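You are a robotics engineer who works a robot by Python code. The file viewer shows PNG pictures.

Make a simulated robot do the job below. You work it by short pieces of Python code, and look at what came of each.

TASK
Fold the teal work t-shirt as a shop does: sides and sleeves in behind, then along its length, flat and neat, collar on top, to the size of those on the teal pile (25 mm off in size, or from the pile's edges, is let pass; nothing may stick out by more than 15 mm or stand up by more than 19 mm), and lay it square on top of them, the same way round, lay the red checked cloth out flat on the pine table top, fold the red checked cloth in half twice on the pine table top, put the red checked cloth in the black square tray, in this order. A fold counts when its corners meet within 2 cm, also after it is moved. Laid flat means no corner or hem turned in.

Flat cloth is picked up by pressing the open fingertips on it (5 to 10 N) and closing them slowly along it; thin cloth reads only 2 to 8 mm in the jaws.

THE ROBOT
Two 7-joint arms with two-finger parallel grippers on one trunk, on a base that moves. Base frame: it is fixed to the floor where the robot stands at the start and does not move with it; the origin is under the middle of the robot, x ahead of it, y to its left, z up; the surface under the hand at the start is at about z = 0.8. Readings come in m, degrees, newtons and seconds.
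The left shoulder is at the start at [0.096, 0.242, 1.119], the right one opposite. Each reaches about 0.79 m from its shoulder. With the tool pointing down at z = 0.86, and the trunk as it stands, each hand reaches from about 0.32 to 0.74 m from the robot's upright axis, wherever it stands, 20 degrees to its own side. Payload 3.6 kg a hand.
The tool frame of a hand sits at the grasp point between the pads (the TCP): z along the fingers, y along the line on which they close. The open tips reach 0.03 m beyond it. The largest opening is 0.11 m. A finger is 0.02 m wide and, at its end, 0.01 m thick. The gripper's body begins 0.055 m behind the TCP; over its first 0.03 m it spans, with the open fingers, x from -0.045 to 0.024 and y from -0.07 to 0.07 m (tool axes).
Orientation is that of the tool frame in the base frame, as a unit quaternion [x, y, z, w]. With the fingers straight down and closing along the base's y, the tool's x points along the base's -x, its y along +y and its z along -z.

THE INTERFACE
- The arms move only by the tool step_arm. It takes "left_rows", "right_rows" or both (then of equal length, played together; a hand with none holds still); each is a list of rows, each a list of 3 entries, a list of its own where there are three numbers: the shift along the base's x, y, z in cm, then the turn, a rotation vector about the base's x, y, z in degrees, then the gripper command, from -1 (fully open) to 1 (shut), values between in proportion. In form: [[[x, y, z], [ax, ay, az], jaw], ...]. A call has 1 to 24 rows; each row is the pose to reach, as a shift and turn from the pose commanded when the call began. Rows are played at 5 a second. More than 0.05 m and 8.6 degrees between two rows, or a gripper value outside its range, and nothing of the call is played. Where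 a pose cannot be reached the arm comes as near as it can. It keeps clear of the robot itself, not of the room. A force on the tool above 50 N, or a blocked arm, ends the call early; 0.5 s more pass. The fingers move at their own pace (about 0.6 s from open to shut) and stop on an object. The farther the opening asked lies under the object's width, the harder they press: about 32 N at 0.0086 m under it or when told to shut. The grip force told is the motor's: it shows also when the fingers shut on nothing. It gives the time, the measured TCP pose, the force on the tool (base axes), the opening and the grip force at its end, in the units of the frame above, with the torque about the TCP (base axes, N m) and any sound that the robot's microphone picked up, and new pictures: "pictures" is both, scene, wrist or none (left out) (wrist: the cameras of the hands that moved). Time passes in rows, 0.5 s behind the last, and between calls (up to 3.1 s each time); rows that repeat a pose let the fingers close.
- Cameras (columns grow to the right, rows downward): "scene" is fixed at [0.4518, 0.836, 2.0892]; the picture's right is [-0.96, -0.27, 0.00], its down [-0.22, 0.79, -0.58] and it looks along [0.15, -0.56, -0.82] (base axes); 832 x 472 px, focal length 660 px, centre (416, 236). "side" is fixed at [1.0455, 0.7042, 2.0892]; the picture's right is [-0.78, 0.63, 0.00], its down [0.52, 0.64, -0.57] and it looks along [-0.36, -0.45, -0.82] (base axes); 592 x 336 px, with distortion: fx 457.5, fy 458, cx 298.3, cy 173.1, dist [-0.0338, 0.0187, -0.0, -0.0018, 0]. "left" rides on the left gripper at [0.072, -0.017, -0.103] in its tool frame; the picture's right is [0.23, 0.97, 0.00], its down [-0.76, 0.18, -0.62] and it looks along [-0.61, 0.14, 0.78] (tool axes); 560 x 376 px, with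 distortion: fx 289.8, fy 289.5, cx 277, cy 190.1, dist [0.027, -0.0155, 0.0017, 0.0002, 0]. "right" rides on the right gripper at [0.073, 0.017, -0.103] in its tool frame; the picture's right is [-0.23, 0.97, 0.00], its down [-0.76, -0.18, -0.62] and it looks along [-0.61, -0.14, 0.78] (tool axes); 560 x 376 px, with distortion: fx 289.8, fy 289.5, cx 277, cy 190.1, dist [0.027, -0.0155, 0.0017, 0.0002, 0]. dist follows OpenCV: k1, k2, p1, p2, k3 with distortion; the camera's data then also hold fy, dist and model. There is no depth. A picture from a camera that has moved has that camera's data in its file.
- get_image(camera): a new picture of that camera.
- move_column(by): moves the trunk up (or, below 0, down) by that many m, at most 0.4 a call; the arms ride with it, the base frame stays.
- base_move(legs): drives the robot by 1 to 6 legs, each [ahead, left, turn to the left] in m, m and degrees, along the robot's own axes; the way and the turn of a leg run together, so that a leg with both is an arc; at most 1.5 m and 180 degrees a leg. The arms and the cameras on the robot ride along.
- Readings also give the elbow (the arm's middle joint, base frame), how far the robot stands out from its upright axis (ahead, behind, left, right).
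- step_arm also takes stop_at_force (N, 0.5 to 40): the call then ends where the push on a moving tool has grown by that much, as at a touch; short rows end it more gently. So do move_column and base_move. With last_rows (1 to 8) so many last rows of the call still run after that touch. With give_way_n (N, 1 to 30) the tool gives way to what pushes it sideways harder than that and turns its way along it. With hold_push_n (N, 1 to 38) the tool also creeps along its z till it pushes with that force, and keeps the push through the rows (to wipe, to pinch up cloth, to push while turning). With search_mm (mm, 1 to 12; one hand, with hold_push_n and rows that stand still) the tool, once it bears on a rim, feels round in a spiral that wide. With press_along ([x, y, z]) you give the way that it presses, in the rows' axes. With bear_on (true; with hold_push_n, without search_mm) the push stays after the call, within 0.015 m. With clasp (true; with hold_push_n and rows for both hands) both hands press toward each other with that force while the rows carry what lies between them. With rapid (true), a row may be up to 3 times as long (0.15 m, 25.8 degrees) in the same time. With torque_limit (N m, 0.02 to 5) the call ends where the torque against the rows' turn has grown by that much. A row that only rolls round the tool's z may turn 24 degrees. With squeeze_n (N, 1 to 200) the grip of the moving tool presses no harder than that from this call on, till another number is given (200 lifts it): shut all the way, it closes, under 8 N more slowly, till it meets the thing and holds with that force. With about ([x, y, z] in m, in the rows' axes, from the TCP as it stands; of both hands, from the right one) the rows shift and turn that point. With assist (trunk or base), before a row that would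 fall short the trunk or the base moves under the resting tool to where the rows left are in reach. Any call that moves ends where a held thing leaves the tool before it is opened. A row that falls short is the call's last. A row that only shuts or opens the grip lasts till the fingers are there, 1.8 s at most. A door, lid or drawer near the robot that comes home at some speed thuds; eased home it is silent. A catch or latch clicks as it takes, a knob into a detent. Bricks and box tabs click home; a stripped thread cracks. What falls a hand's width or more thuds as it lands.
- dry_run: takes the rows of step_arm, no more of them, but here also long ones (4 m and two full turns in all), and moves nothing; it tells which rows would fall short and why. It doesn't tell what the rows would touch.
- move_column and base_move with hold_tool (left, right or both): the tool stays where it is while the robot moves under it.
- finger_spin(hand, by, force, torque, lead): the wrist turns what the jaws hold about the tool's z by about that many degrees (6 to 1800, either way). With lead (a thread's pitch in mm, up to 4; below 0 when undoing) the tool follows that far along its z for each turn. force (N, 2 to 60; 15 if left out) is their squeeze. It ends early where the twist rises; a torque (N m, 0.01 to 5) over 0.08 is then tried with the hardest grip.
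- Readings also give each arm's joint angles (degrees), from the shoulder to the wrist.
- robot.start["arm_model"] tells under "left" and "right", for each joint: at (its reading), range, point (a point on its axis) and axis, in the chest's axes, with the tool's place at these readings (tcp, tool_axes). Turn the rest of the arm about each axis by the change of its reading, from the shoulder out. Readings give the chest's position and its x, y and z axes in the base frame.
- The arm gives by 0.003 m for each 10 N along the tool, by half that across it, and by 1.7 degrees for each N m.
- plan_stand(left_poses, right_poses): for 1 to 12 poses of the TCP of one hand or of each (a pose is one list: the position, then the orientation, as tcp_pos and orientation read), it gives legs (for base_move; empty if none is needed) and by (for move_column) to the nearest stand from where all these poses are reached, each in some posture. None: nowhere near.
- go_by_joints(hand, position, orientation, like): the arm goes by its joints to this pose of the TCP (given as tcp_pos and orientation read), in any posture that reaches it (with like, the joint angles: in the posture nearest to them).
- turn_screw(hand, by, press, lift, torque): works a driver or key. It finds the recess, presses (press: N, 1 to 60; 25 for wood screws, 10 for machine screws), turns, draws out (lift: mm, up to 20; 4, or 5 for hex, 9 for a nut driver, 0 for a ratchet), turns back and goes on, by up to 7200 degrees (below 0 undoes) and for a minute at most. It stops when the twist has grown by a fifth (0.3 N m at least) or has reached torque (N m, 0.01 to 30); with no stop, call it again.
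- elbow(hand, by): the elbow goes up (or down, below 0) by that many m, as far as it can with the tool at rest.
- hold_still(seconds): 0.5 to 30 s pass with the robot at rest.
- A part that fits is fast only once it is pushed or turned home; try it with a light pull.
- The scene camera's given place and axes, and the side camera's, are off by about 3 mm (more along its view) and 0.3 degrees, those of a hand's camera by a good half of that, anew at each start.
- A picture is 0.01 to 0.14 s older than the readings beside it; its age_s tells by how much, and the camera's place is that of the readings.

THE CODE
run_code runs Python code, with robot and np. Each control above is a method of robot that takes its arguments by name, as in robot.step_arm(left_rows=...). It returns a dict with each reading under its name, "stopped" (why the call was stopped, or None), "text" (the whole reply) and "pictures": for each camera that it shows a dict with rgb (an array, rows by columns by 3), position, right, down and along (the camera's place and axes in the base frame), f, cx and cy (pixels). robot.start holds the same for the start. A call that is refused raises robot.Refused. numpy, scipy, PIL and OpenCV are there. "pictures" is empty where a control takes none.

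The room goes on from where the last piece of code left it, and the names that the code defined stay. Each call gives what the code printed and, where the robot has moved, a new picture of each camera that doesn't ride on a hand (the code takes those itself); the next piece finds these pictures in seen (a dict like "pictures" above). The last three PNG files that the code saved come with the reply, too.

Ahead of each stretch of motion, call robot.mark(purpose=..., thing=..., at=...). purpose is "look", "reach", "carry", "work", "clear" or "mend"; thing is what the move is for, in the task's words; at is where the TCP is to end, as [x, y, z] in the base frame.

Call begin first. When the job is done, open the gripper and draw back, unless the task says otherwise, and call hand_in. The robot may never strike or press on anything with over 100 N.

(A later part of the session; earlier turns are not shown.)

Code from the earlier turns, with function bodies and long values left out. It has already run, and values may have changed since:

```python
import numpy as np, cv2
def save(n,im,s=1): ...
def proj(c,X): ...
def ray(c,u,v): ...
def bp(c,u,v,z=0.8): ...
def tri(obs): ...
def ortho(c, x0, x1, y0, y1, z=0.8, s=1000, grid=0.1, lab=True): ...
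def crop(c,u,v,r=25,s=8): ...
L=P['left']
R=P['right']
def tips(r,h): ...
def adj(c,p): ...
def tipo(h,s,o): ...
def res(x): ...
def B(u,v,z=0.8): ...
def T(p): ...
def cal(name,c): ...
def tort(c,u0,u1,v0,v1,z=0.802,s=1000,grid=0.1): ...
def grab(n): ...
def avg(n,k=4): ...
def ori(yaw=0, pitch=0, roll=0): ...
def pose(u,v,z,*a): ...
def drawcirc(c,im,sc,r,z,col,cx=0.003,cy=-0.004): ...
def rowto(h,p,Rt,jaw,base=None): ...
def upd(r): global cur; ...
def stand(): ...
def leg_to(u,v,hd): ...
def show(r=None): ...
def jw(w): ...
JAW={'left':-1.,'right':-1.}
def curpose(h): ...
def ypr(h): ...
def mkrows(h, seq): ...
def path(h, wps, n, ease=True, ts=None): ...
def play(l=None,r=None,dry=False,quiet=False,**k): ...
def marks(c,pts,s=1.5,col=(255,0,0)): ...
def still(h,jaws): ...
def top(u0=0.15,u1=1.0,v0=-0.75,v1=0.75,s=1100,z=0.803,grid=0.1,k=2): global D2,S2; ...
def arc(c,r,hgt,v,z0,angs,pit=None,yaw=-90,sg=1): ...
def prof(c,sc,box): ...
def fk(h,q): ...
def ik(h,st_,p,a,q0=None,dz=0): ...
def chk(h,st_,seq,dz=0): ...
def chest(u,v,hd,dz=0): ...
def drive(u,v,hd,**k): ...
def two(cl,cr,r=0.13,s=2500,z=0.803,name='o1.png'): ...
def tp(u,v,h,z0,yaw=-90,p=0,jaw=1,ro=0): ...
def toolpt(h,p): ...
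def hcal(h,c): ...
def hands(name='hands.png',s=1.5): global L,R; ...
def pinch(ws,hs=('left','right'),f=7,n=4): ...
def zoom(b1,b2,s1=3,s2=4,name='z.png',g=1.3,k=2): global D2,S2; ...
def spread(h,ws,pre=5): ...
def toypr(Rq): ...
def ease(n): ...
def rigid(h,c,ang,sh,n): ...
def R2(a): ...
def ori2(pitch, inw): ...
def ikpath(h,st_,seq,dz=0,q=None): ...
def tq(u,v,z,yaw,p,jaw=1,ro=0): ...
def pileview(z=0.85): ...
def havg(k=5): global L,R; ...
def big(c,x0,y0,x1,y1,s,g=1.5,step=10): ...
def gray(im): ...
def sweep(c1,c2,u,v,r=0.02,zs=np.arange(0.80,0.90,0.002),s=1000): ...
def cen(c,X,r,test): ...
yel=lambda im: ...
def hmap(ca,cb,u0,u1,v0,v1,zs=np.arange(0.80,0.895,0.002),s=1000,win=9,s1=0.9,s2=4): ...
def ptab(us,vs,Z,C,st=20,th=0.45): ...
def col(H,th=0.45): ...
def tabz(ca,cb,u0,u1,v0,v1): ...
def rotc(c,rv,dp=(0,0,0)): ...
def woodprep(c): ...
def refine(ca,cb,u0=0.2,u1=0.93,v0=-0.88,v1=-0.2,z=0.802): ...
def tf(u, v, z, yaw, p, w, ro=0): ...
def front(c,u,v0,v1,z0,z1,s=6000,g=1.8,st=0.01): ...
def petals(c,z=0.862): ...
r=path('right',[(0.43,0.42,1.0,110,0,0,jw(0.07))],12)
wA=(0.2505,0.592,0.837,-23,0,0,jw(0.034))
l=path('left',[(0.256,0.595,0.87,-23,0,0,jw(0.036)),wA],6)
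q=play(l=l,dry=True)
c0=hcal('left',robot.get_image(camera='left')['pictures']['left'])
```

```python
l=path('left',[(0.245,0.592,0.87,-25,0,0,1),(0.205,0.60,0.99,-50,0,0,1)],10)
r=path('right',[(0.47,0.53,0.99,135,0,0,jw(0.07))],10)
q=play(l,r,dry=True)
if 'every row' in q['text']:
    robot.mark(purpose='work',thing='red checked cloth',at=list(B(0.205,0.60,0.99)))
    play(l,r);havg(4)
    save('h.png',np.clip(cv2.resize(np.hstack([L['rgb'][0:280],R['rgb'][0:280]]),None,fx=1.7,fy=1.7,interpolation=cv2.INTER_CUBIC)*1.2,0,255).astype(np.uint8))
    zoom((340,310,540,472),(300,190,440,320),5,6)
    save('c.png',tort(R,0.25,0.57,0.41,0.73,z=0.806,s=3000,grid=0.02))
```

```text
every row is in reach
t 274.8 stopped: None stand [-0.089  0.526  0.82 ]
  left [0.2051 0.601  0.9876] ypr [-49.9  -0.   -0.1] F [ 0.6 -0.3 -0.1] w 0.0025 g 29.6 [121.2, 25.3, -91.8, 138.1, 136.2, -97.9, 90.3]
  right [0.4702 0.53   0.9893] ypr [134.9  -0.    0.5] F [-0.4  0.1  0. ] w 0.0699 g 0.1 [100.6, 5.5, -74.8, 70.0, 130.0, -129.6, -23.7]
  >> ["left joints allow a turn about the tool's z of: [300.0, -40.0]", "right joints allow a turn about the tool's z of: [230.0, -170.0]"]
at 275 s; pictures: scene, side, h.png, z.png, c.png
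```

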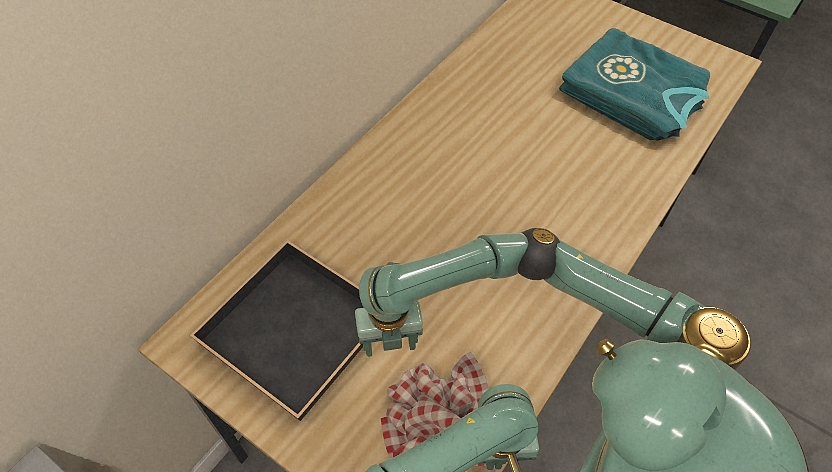

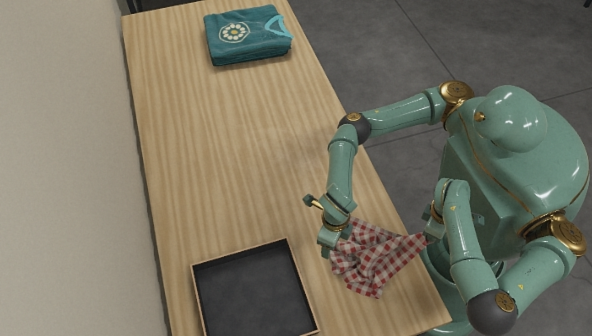

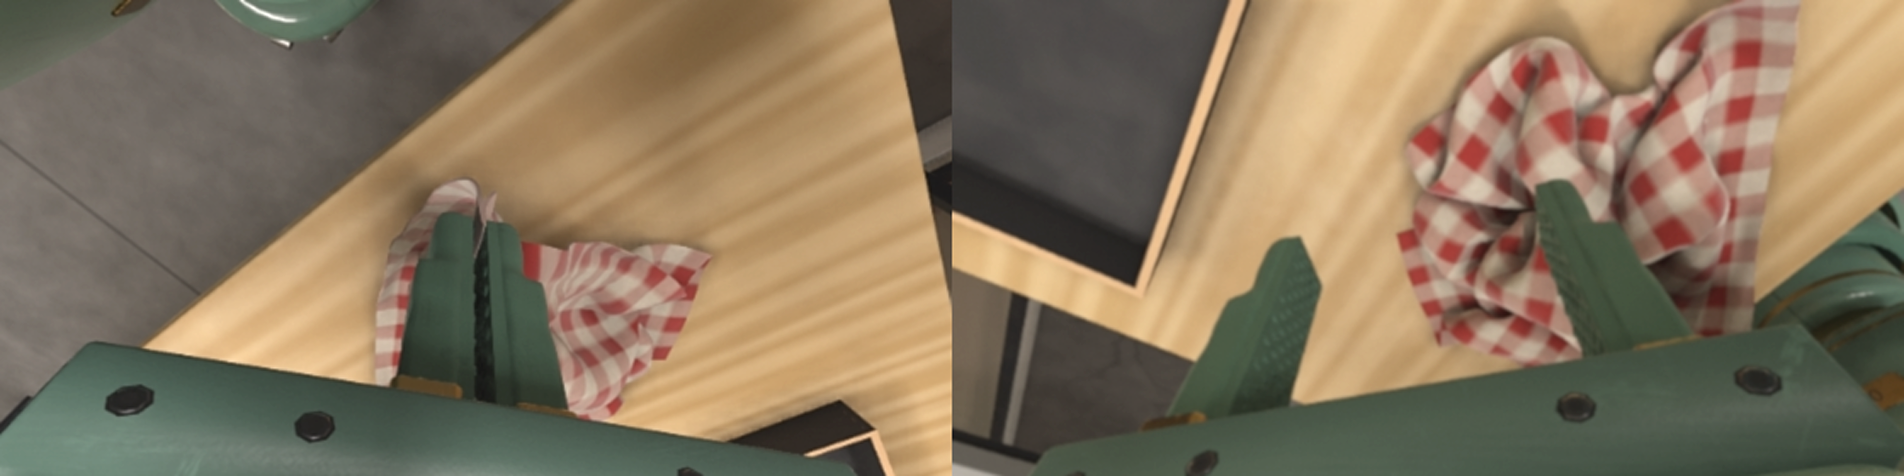

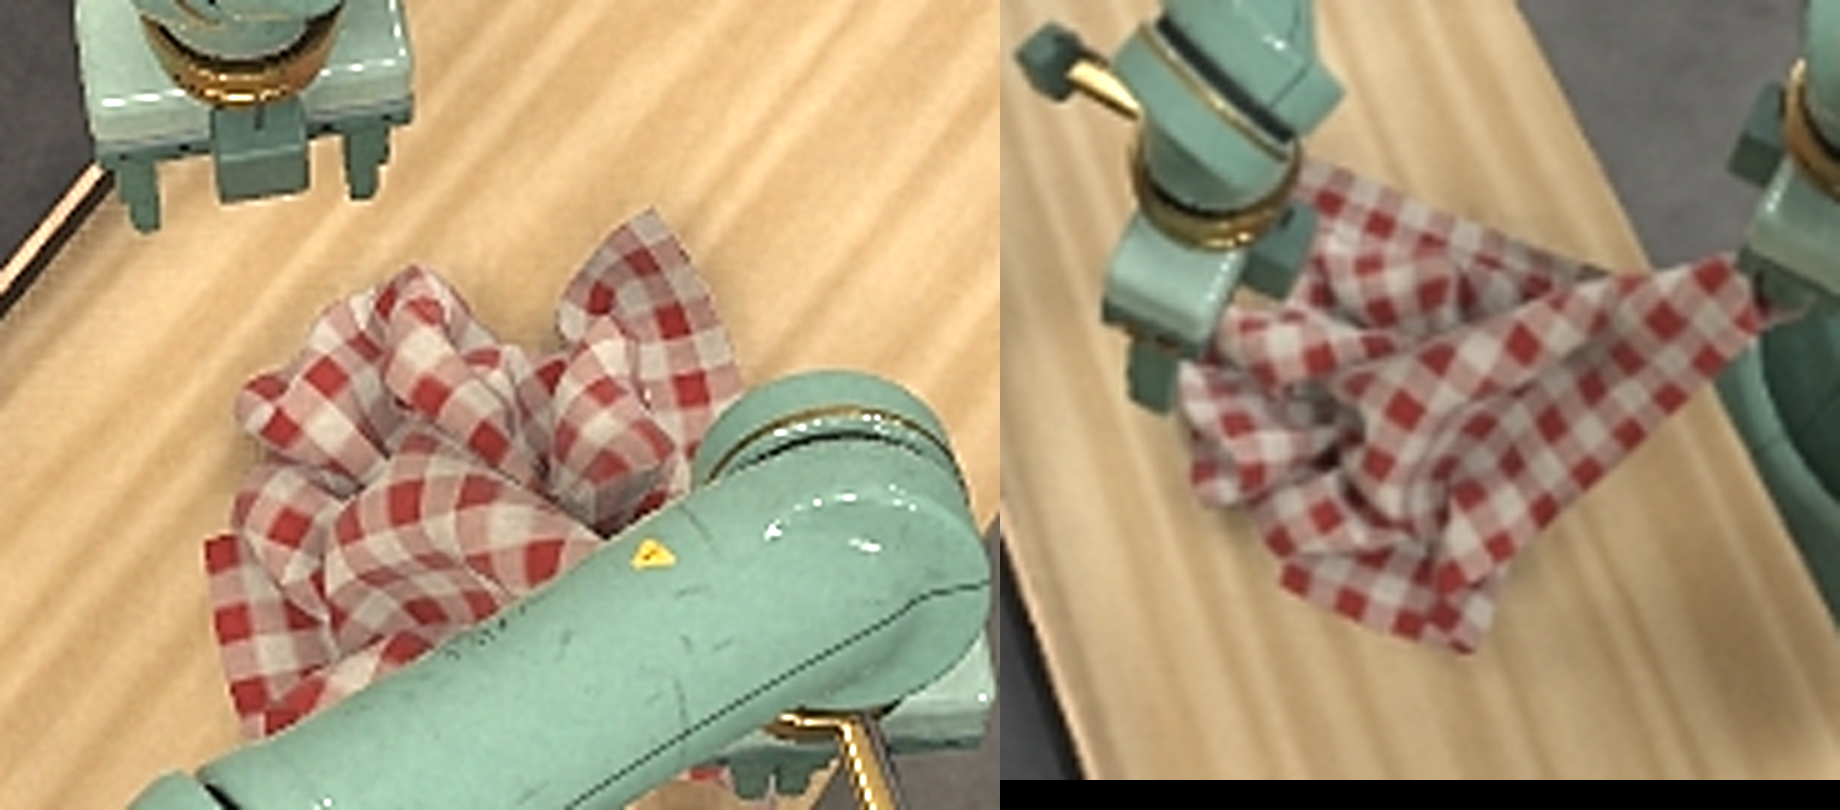

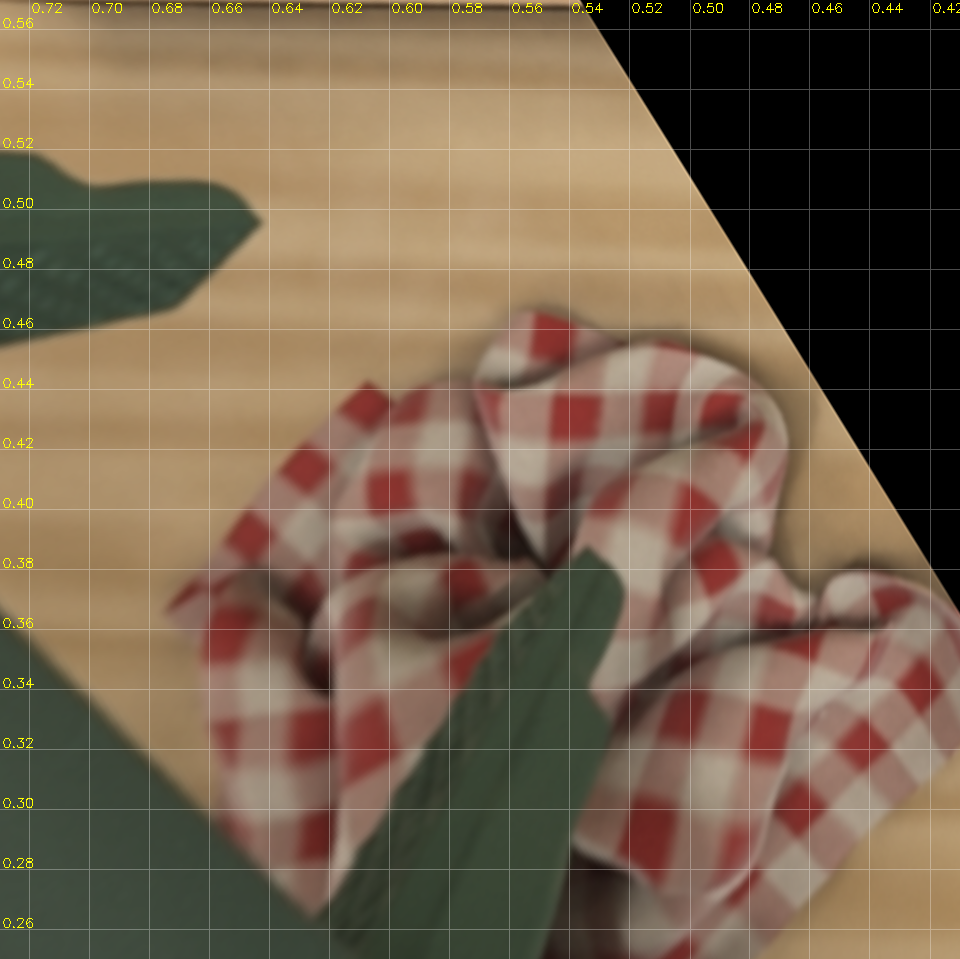

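```python
def tilt(yaw,dirdeg,t):
    # ypr of a tool with given yaw whose fingers lean by t degrees toward table direction dirdeg
    return (yaw,t*np.cos(np.radians(dirdeg)),t*np.sin(np.radians(dirdeg)))
def fpose(u,v,z,a,w,side):
    # pose with the tip centre of the finger that lies toward table direction `side` at (u,v,z)
    Rr=ori(*a);d=T(Rr.apply([0,0,1]));c=T(Rr.apply([0,1,0]));s=np.array([np.cos(np.radians(side)),np.sin(np.radians(side)),0])
    c=c if c@s>0 else -c
    return (*(np.array([u,v,z])-0.03*d-(w/2+0.005)*c),*a,jw(w))
Bc=np.array([0.442,0.607]);e=np.array([-0.745,0.667]);no=np.array([0.667,0.745])
o=Bc+0.013*e-0.004*no;aB=tilt(138,228,8)
wB=fpose(*o,0.812,aB,0.012,48)
robot.mark(purpose='reach',thing='red checked cloth',at=list(B(*wB[:3])))
drive(-0.10,0.53,15,hold_tool='both')
r=path('right',[fpose(*(o+0.008*no),0.865,aB,0.02,48),wB],8,ts=[0.65,1])
q=play(r=r,dry=True)
if 'every row' in q['text']:
    play(r=r);c0=hcal('right',robot.get_image(camera='right')['pictures']['right'])
    save('a.png',np.clip(cv2.resize(c0['rgb'][0:260,100:460],None,fx=3.5,fy=3.5,interpolation=cv2.INTER_CUBIC)*1.5,0,255).astype(np.uint8))
    save('c.png',np.clip(tort(c0,0.36,0.50,0.55,0.69,z=0.803,s=6000,grid=0.01)*1.4,0,255).astype(np.uint8))
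```

```text
t 278.1 stopped: None stand [-0.101  0.529 15.02 ]
  left [0.2051 0.6002 0.9878] ypr [-50.2  -0.1  -0.1] F [0.3 0.1 0. ] w 0.0025 g 30.2 [117.1, 9.9, -89.7, 122.7, 135.7, -101.7, 78.5]
  right [0.471  0.5296 0.9899] ypr [135.1  -0.3   0.3] F [-0.4 -0.5  0.1] w 0.0699 g 0.0 [100.2, 29.8, -75.6, 88.4, 134.8, -129.6, -15.0]
every row is in reach
t 280.1 stopped: None stand [-0.101  0.529 15.02 ]
  left [0.2053 0.6004 0.9877] ypr [-50.2  -0.2  -0.2] F [ 0.5  0.3 -0.5] w 0.0025 g 29.6 [117.1, 9.9, -89.7, 122.7, 135.7, -101.7, 78.5]
  right [0.426  0.6079 0.8429] ypr [138.   -5.4  -6. ] F [-0.4 -0.1  0.3] w 0.0118 g 0.1 [85.9, 14.0, -81.4, 77.8, 119.2, -121.2, -18.2]
  >> ["right joints allow a turn about the tool's z of: [230.0, -170.0]"]
at 280 s; pictures: scene, side, a.png, c.png
```

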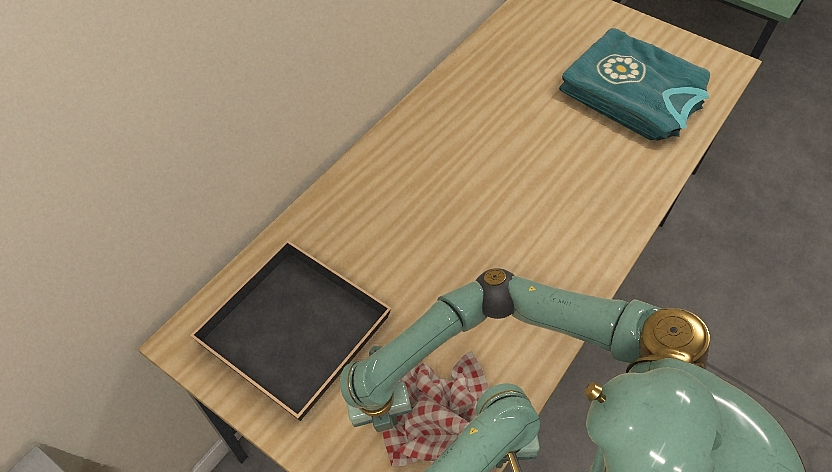

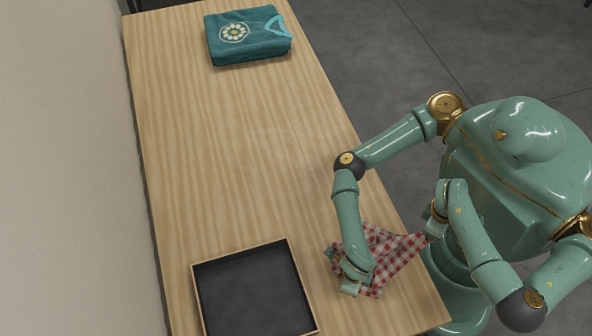

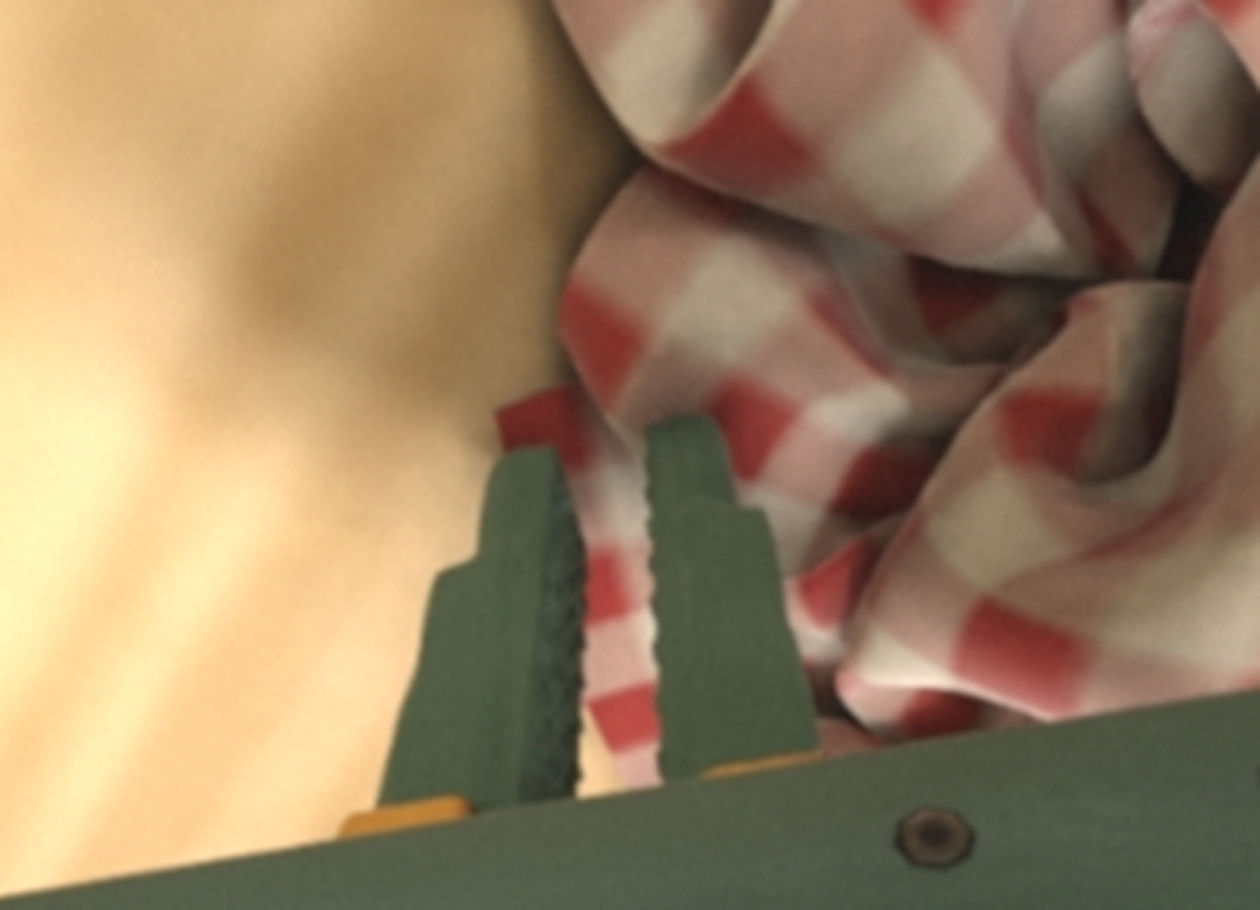

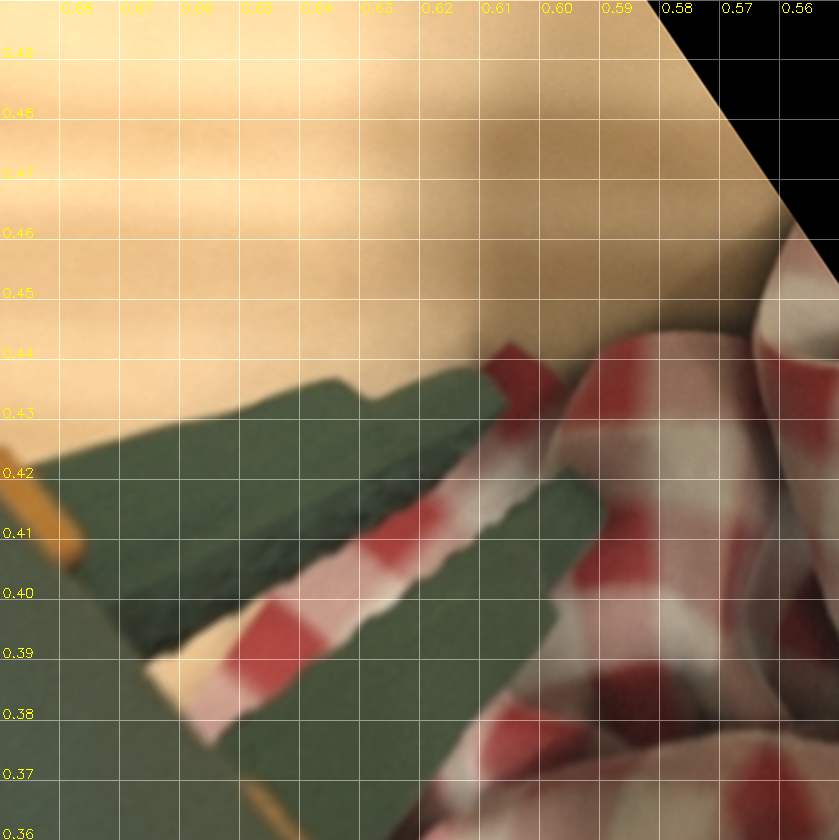

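```python
p,_=curpose('right');a=ypr('right')
play(r=[(p+[0,0,-0.004],a,JAW['right']),(p+[0,0,-0.007],a,JAW['right'])],quiet=True)
p,_=curpose('right');d=np.array([np.cos(np.radians(62)),np.sin(np.radians(62)),0])
r=[(p,a,JAW['right'])]*4+[(p+d*0.042*s+[0,0,0.0015*s],a,jw(0.012+0.022*s)) for s in(0.1,0.28,0.5,0.72,0.9,1)]
robot.mark(purpose='work',thing='red checked cloth',at=list(B(*r[-1][0])))
play(r=r,hold_push_n=4,press_along=[0,0,-1]);c0=hcal('right',robot.get_image(camera='right')['pictures']['right'])
save('a.png',np.clip(cv2.resize(c0['rgb'][0:260,100:460],None,fx=3.5,fy=3.5,interpolation=cv2.INTER_CUBIC)*1.5,0,255).astype(np.uint8))
```

```text
>> ["right joints allow a turn about the tool's z of: [230.0, -170.0]"]
t 283.2 stopped: None stand [-0.101  0.529 15.02 ]
  left [0.205  0.6004 0.9878] ypr [-50.2  -0.1  -0.1] F [ 0.6  0.3 -0.6] w 0.0025 g 30.2 [117.1, 9.9, -89.7, 122.7, 135.7, -101.7, 78.5]
  right [0.445  0.6447 0.8374] ypr [138.2  -5.4  -5.9] F [-1.2 -0.8  3.4] w 0.0337 g 0.0 [85.2, 5.0, -78.5, 63.1, 115.4, -121.4, -24.6]
  >> ["right joints allow a turn about the tool's z of: [230.0, -160.0]"]
at 283 s; pictures: scene, side, a.png
```

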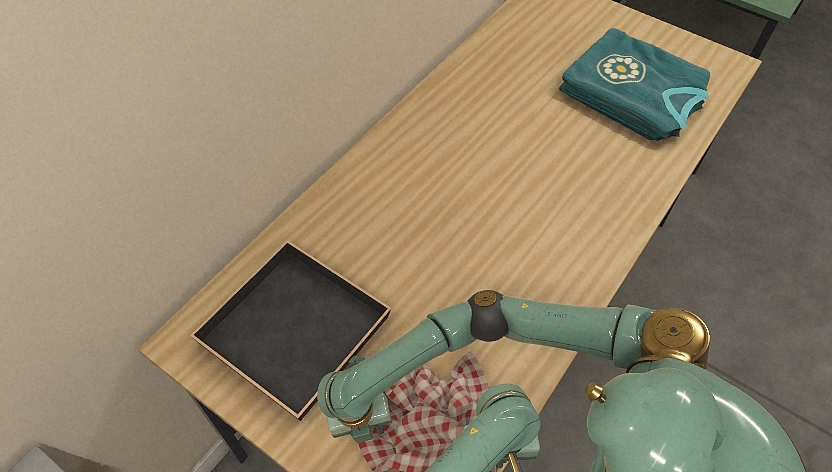

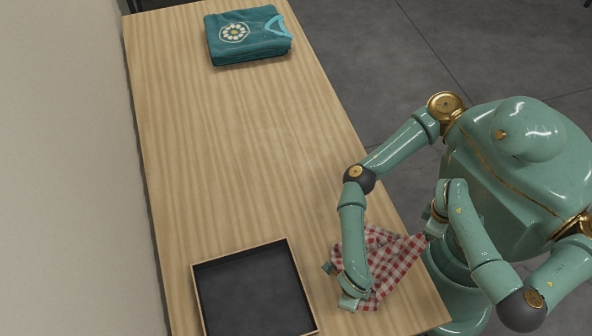

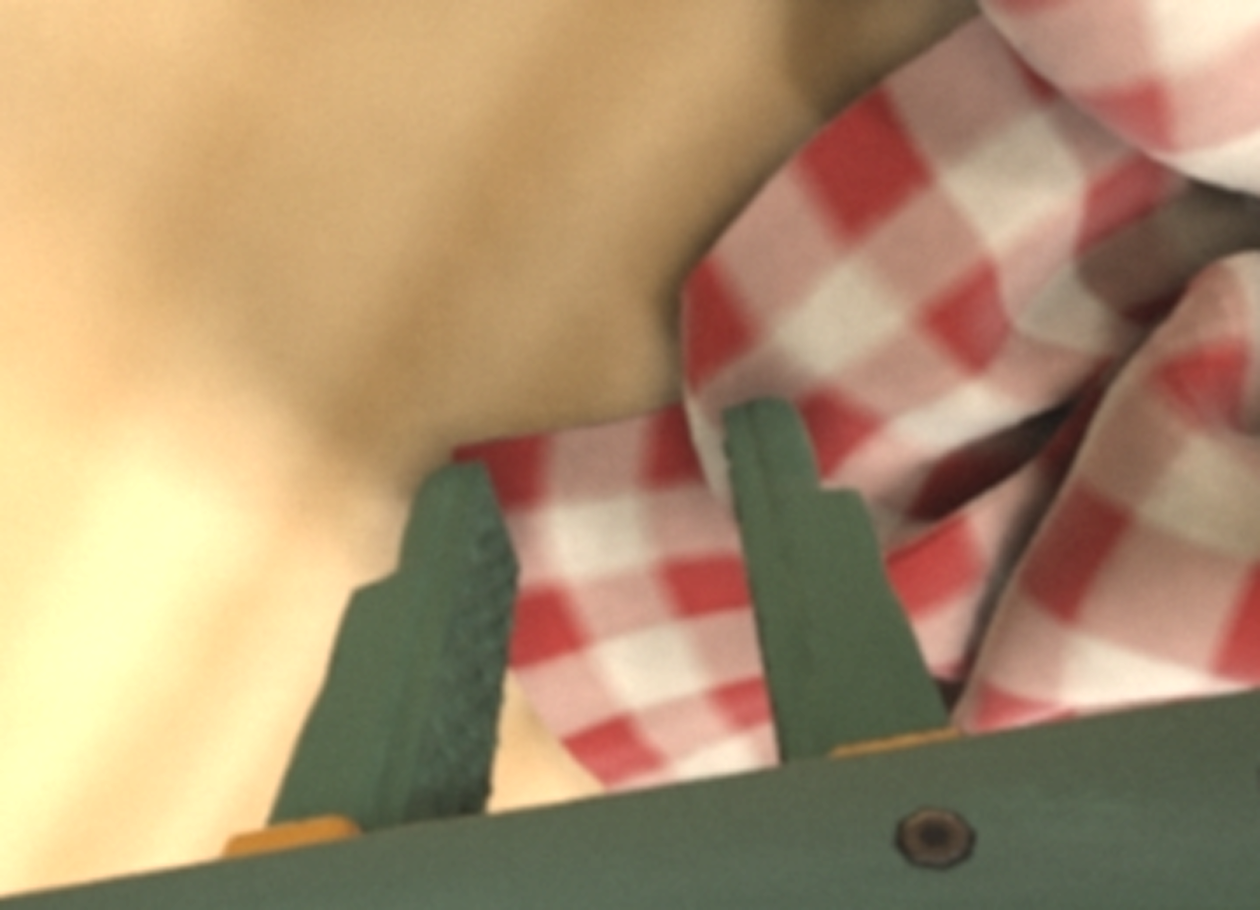

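```python
p,_=curpose('right');a=ypr('right');w0=0.034
Rr=ori(*a);c=T(Rr.apply([0,1,0]));c=c if c[:2]@no>0 else -c
r=[(p-c*(w-w0)/2,a,jw(w)) for w in(0.04,0.05,0.06,0.07,0.078,0.082)]
robot.mark(purpose='work',thing='red checked cloth',at=list(B(*r[-1][0])))
play(r=r,hold_push_n=4,press_along=[0,0,-1]);c0=hcal('right',robot.get_image(camera='right')['pictures']['right'])
save('a.png',np.clip(cv2.resize(c0['rgb'][0:260,100:460],None,fx=3.5,fy=3.5,interpolation=cv2.INTER_CUBIC)*1.5,0,255).astype(np.uint8))
save('c.png',np.clip(tort(c0,0.38,0.52,0.57,0.71,z=0.803,s=6000,grid=0.01)*1.4,0,255).astype(np.uint8))
```

```text
t 284.7 stopped: None stand [-0.101  0.529 15.02 ]
  left [0.2052 0.6005 0.9877] ypr [-50.2  -0.2  -0.2] F [ 0.4  0.4 -0.5] w 0.0025 g 29.6 [117.1, 9.9, -89.6, 122.7, 135.7, -101.7, 78.5]
  right [0.4294 0.6279 0.8404] ypr [137.8  -5.1  -5.4] F [0.7 0.4 4.1] w 0.0818 g 0.2 [84.9, 10.1, -79.6, 73.0, 117.0, -121.5, -19.3]
  >> ["right joints allow a turn about the tool's z of: [230.0, -170.0]"]
at 285 s; pictures: scene, side, a.png, c.png
```

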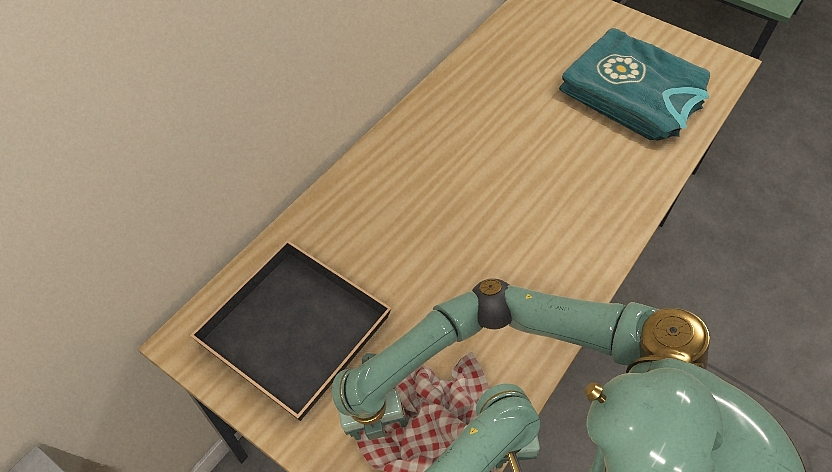

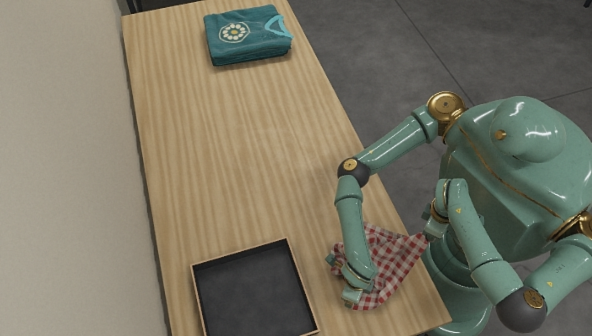

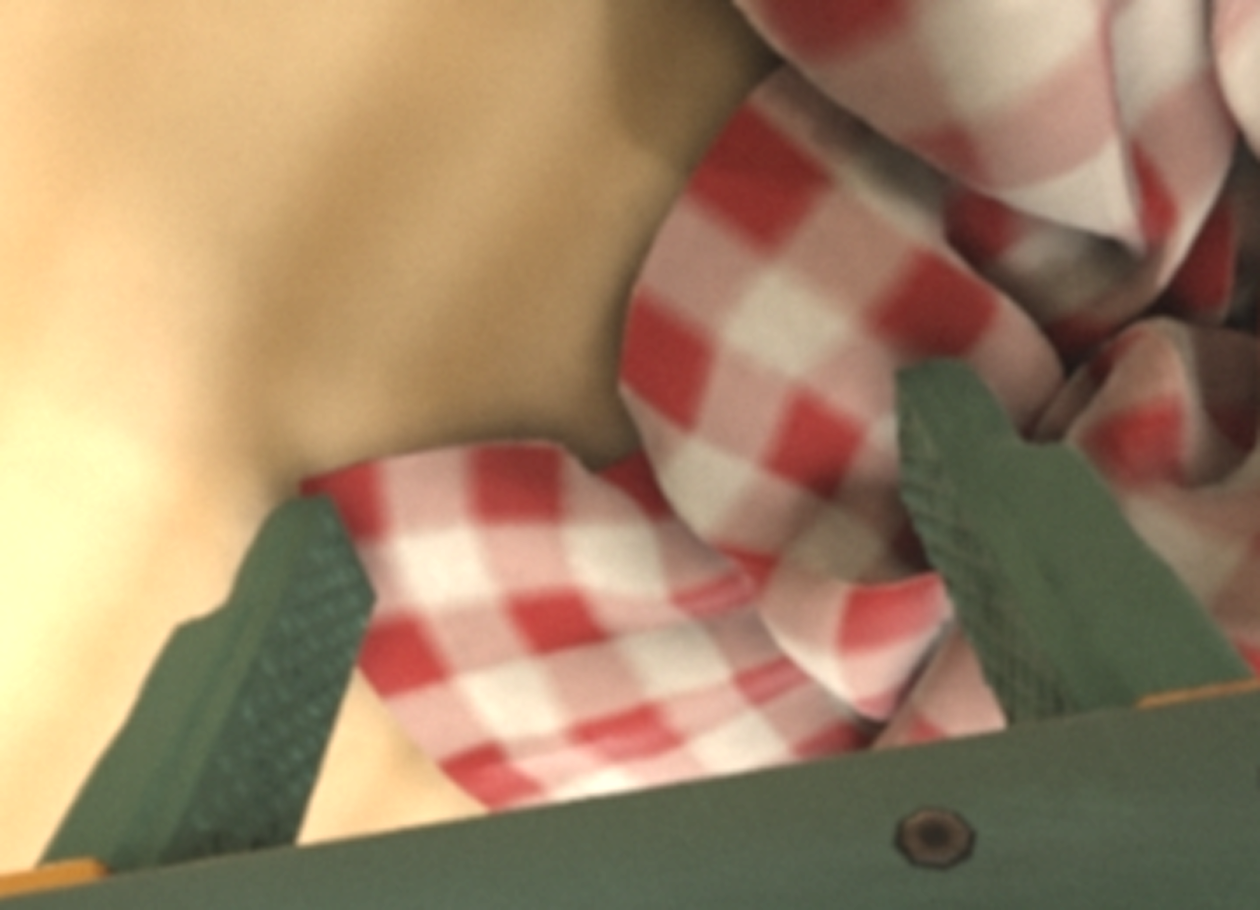

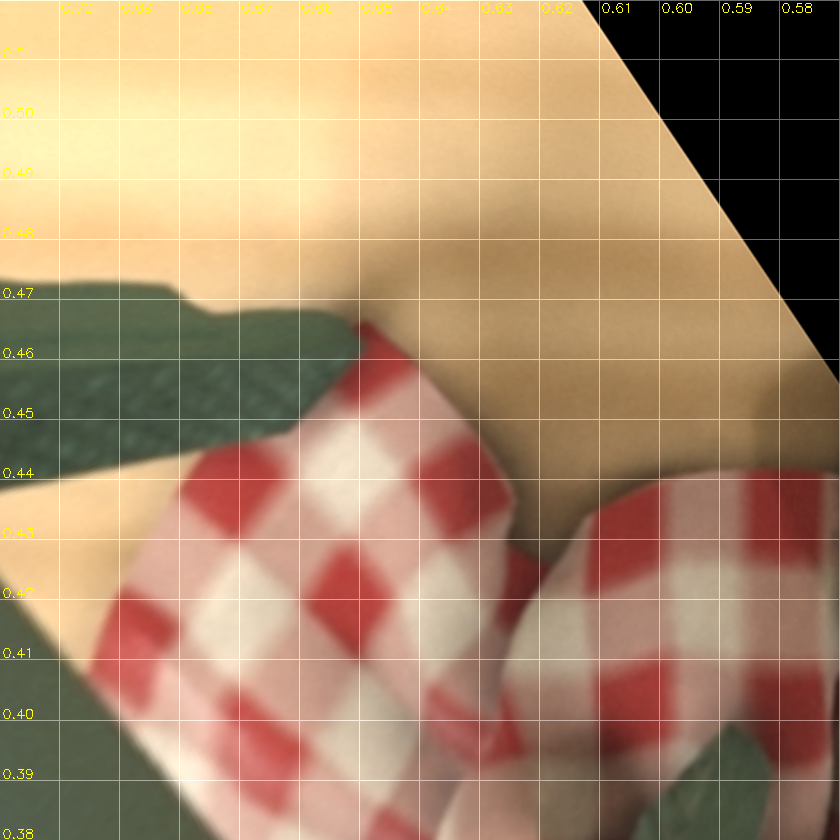

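```python
p,_=curpose('right')
o=np.array([0.454,0.657]);a2=(131,0,0)
r=path('right',[(p[0]+0.002,p[1]+0.003,p[2]+0.022,136,-4,-4,jw(0.078)),fpose(*o,0.83,a2,0.036,41),fpose(*o,0.808,a2,0.033,41)],8,ts=[0.3,0.7,1])
robot.mark(purpose='reach',thing='red checked cloth',at=list(B(*r[-1][0])))
play(r=r,quiet=True);c0=hcal('right',robot.get_image(camera='right')['pictures']['right'])
save('a.png',np.clip(cv2.resize(c0['rgb'][0:260,100:460],None,fx=3.5,fy=3.5,interpolation=cv2.INTER_CUBIC)*1.5,0,255).astype(np.uint8));show()
```

```text
>> ["right joints allow a turn about the tool's z of: [220.0, -160.0]"]
t 287.1 stopped: None stand [-0.101  0.529 15.02 ]
  left [0.2052 0.6004 0.9878] ypr [-50.2  -0.1  -0.1] F [ 0.7  0.3 -0.5] w 0.0025 g 29.8 [117.1, 9.9, -89.6, 122.7, 135.7, -101.7, 78.5]
  right [0.4379 0.642  0.8356] ypr [131.3  -0.4  -0.6] F [ 0.  -0.1  1.1] w 0.0346 g 0.0 [83.3, 10.7, -78.2, 75.2, 107.9, -114.3, -16.3]
at 287 s; pictures: scene, side, a.png
```

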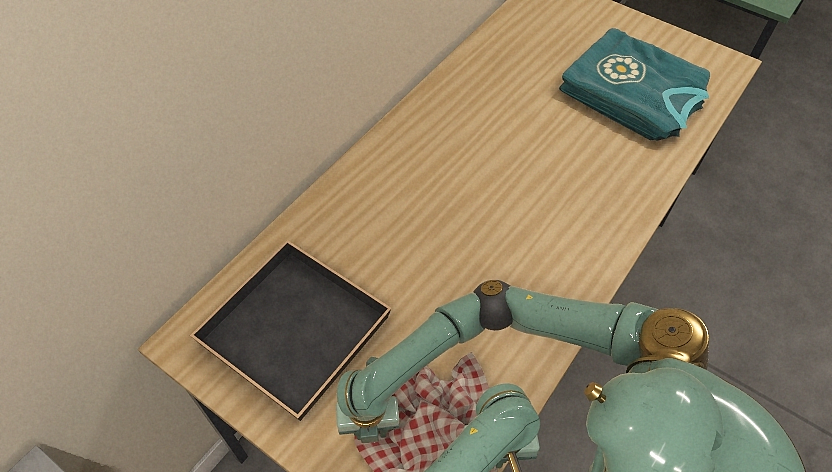

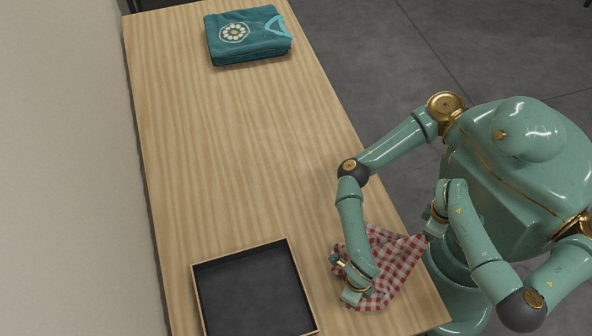

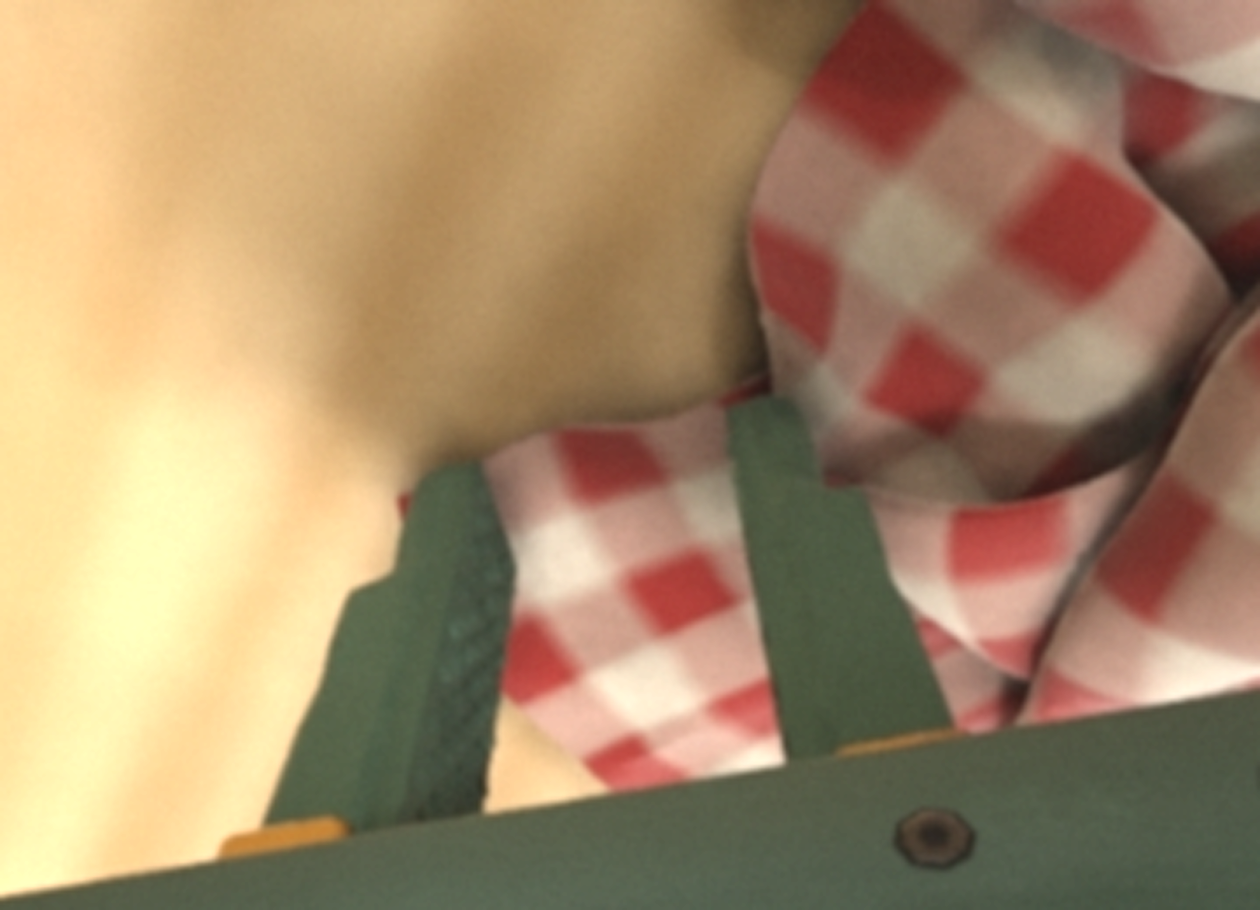

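```python
robot.mark(purpose='work',thing='red checked cloth',at=list(B(*curpose('right')[0])))
pinch([0.028,0.021,0.014,0.007],hs=('right',),f=7,n=3)
c0=hcal('right',robot.get_image(camera='right')['pictures']['right'])
save('a.png',np.clip(cv2.resize(c0['rgb'][0:260,100:460],None,fx=3.5,fy=3.5,interpolation=cv2.INTER_CUBIC)*1.5,0,255).astype(np.uint8))
```

```text
t 288.2 stopped: None stand [-0.101  0.529 15.02 ]
  left [0.2048 0.6003 0.9878] ypr [-50.2  -0.1  -0.1] F [ 0.7  0.3 -0.4] w 0.0025 g 30.2 [117.1, 9.9, -89.7, 122.7, 135.6, -101.7, 78.5]
  right [0.4372 0.6421 0.8346] ypr [131.2  -0.2  -0.5] F [ 0.6 -0.2  7.9] w 0.0318 g 0.4 [83.1, 10.7, -78.2, 75.2, 107.7, -114.1, -16.3]
  >> ["right joints allow a turn about the tool's z of: [220.0, -160.0]"]
t 290.8 stopped: None stand [-0.101  0.529 15.02 ]
  left [0.2045 0.6002 0.988 ] ypr [-50.2  -0.1  -0.1] F [ 0.3  0.  -0.1] w 0.0025 g 29.9 [117.1, 9.9, -89.7, 122.7, 135.7, -101.7, 78.5]
  right [0.4373 0.6426 0.8348] ypr [131.4  -0.5  -0.7] F [-0.7 -0.4  7.5] w 0.0017 g 19.6 [83.2, 10.4, -78.3, 74.7, 107.9, -114.3, -16.4]
  >> ["right joints allow a turn about the tool's z of: [220.0, -160.0]"]
at 291 s; pictures: scene, side, a.png
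```

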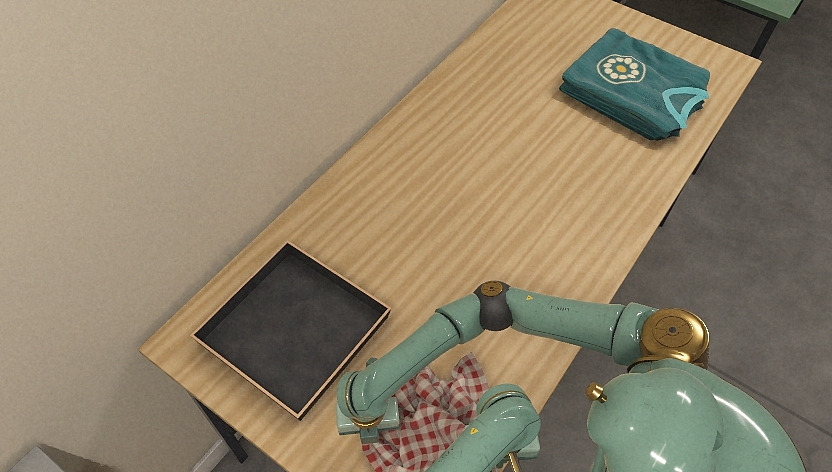

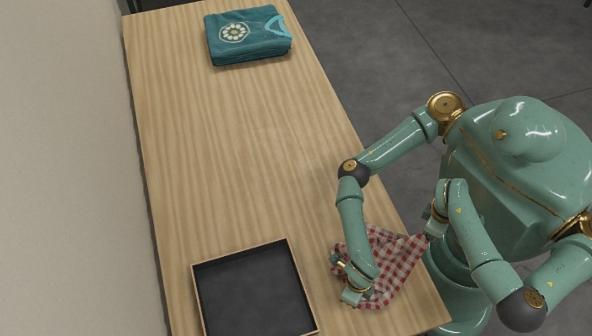

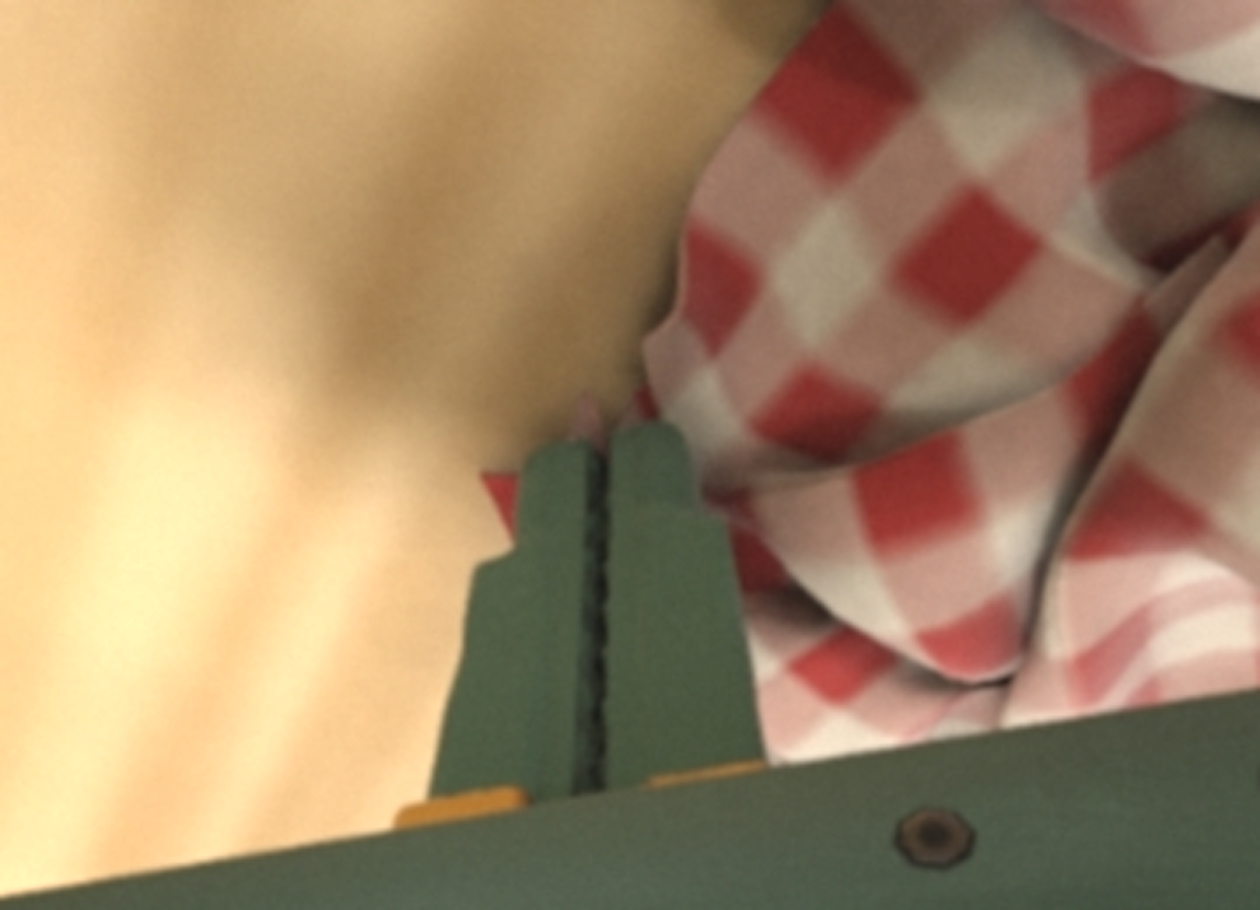

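```python
l=path('left',[(0.215,0.625,1.03,-58,0,0,1),(0.25,0.67,1.13,-78,0,0,1),(0.29,0.68,1.21,-90,0,0,1)],18,ts=[0.35,0.7,1])
r=path('right',[(0.42,0.60,0.96,127,0,0,1),(0.37,0.48,1.11,105,0,0,1),(0.33,0.40,1.21,90,0,0,1)],18,ts=[0.35,0.7,1])
print([round(np.linalg.norm(a[0]-b[0]),3) for a,b in zip(l,r)])
q=play(l,r,dry=True)
if 'every row' in q['text']:
    robot.mark(purpose='work',thing='red checked cloth',at=list(B(0.33,0.40,1.21)))
    play(l,r);havg(2)
    save('h.png',np.clip(cv2.resize(np.hstack([L['rgb'][0:280],R['rgb'][0:280]]),None,fx=1.7,fy=1.7,interpolation=cv2.INTER_CUBIC)*1.2,0,255).astype(np.uint8))
    zoom((340,280,580,472),(300,150,480,320),4,5)
```

```text
[np.float64(0.277), np.float64(0.27), np.float64(0.261), np.float64(0.251), np.float64(0.239), np.float64(0.228), np.float64(0.217), np.float64(0.207), np.float64(0.202), np.float64(0.205), np.float64(0.216), np.float64(0.227), np.float64(0.238), np.float64(0.249), np.float64(0.26), np.float64(0.269), np.float64(0.277), np.float64(0.283)]
left hand would fall short: row 13, 14, 15, 16, 17, 18 (row 13: joint 5 at its end (1 is at the shoulder); short by 0.009 m and 2.0 degrees; another posture of the arm reaches the last pose; with assist the robot looks for a place from which the rows are in reach)
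right hand would fall short: row 14, 15, 16, 17, 18 (row 14: joint 5 at its end (1 is at the shoulder); short by 0.019 m and 2.0 degrees; another posture of the arm reaches the last pose; with assist the robot looks for a place from which the rows are in reach)
at 291 s; pictures: scene, side
```

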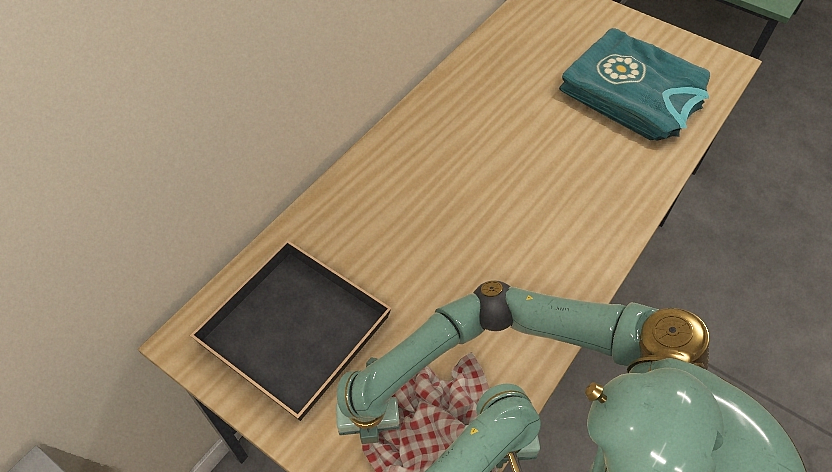

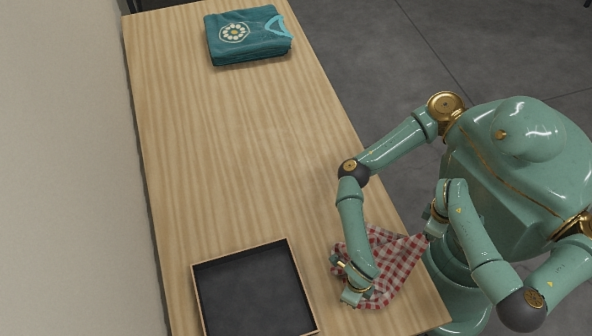

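```python
l=path('left',[(0.235,0.625,1.03,-58,6,0,1),(0.31,0.67,1.13,-78,22,0,1),(0.38,0.68,1.23,-90,38,0,1)],18,ts=[0.35,0.7,1])
r=path('right',[(0.43,0.58,0.96,127,3,0,1),(0.42,0.46,1.11,105,20,0,1),(0.41,0.40,1.23,90,38,0,1)],18,ts=[0.35,0.7,1])
print([round(float(np.linalg.norm(a[0]-b[0])),3) for a,b in zip(l,r)])
q=play(l,r,dry=True)
if 'every row' in q['text']:
    robot.mark(purpose='work',thing='red checked cloth',at=list(B(0.41,0.40,1.23)))
    play(l,r);havg(2)
    save('h.png',np.clip(cv2.resize(np.hstack([L['rgb'][0:280],R['rgb'][0:280]]),None,fx=1.7,fy=1.7,interpolation=cv2.INTER_CUBIC)*1.2,0,255).astype(np.uint8))
    zoom((300,280,540,472),(270,150,450,320),4,5)
```

```text
[0.275, 0.267, 0.257, 0.245, 0.233, 0.221, 0.211, 0.204, 0.205, 0.214, 0.227, 0.239, 0.249, 0.258, 0.266, 0.273, 0.278, 0.282]
every row is in reach
t 295.0 stopped: None stand [-0.101  0.529 15.02 ]
  left [0.3813 0.6805 1.2297] ypr [-90.2  37.9   0.1] F [ 0.  -0.9 -1.1] w 0.0025 g 29.6 [124.1, 16.6, -65.2, 97.5, 126.0, -128.8, 20.0]
  right [0.4103 0.3999 1.2264] ypr [89.6 38.3 -0.2] F [-1.  -0.3  1.1] w 0.0015 g 20.3 [141.9, 53.0, -82.4, 117.9, 142.0, -135.0, 37.1]
  >> ["left joints allow a turn about the tool's z of: [210.0, -190.0]", "right joints allow a turn about the tool's z of: [150.0, -230.0]"]
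at 299 s; pictures: scene, side, h.png, z.png
```

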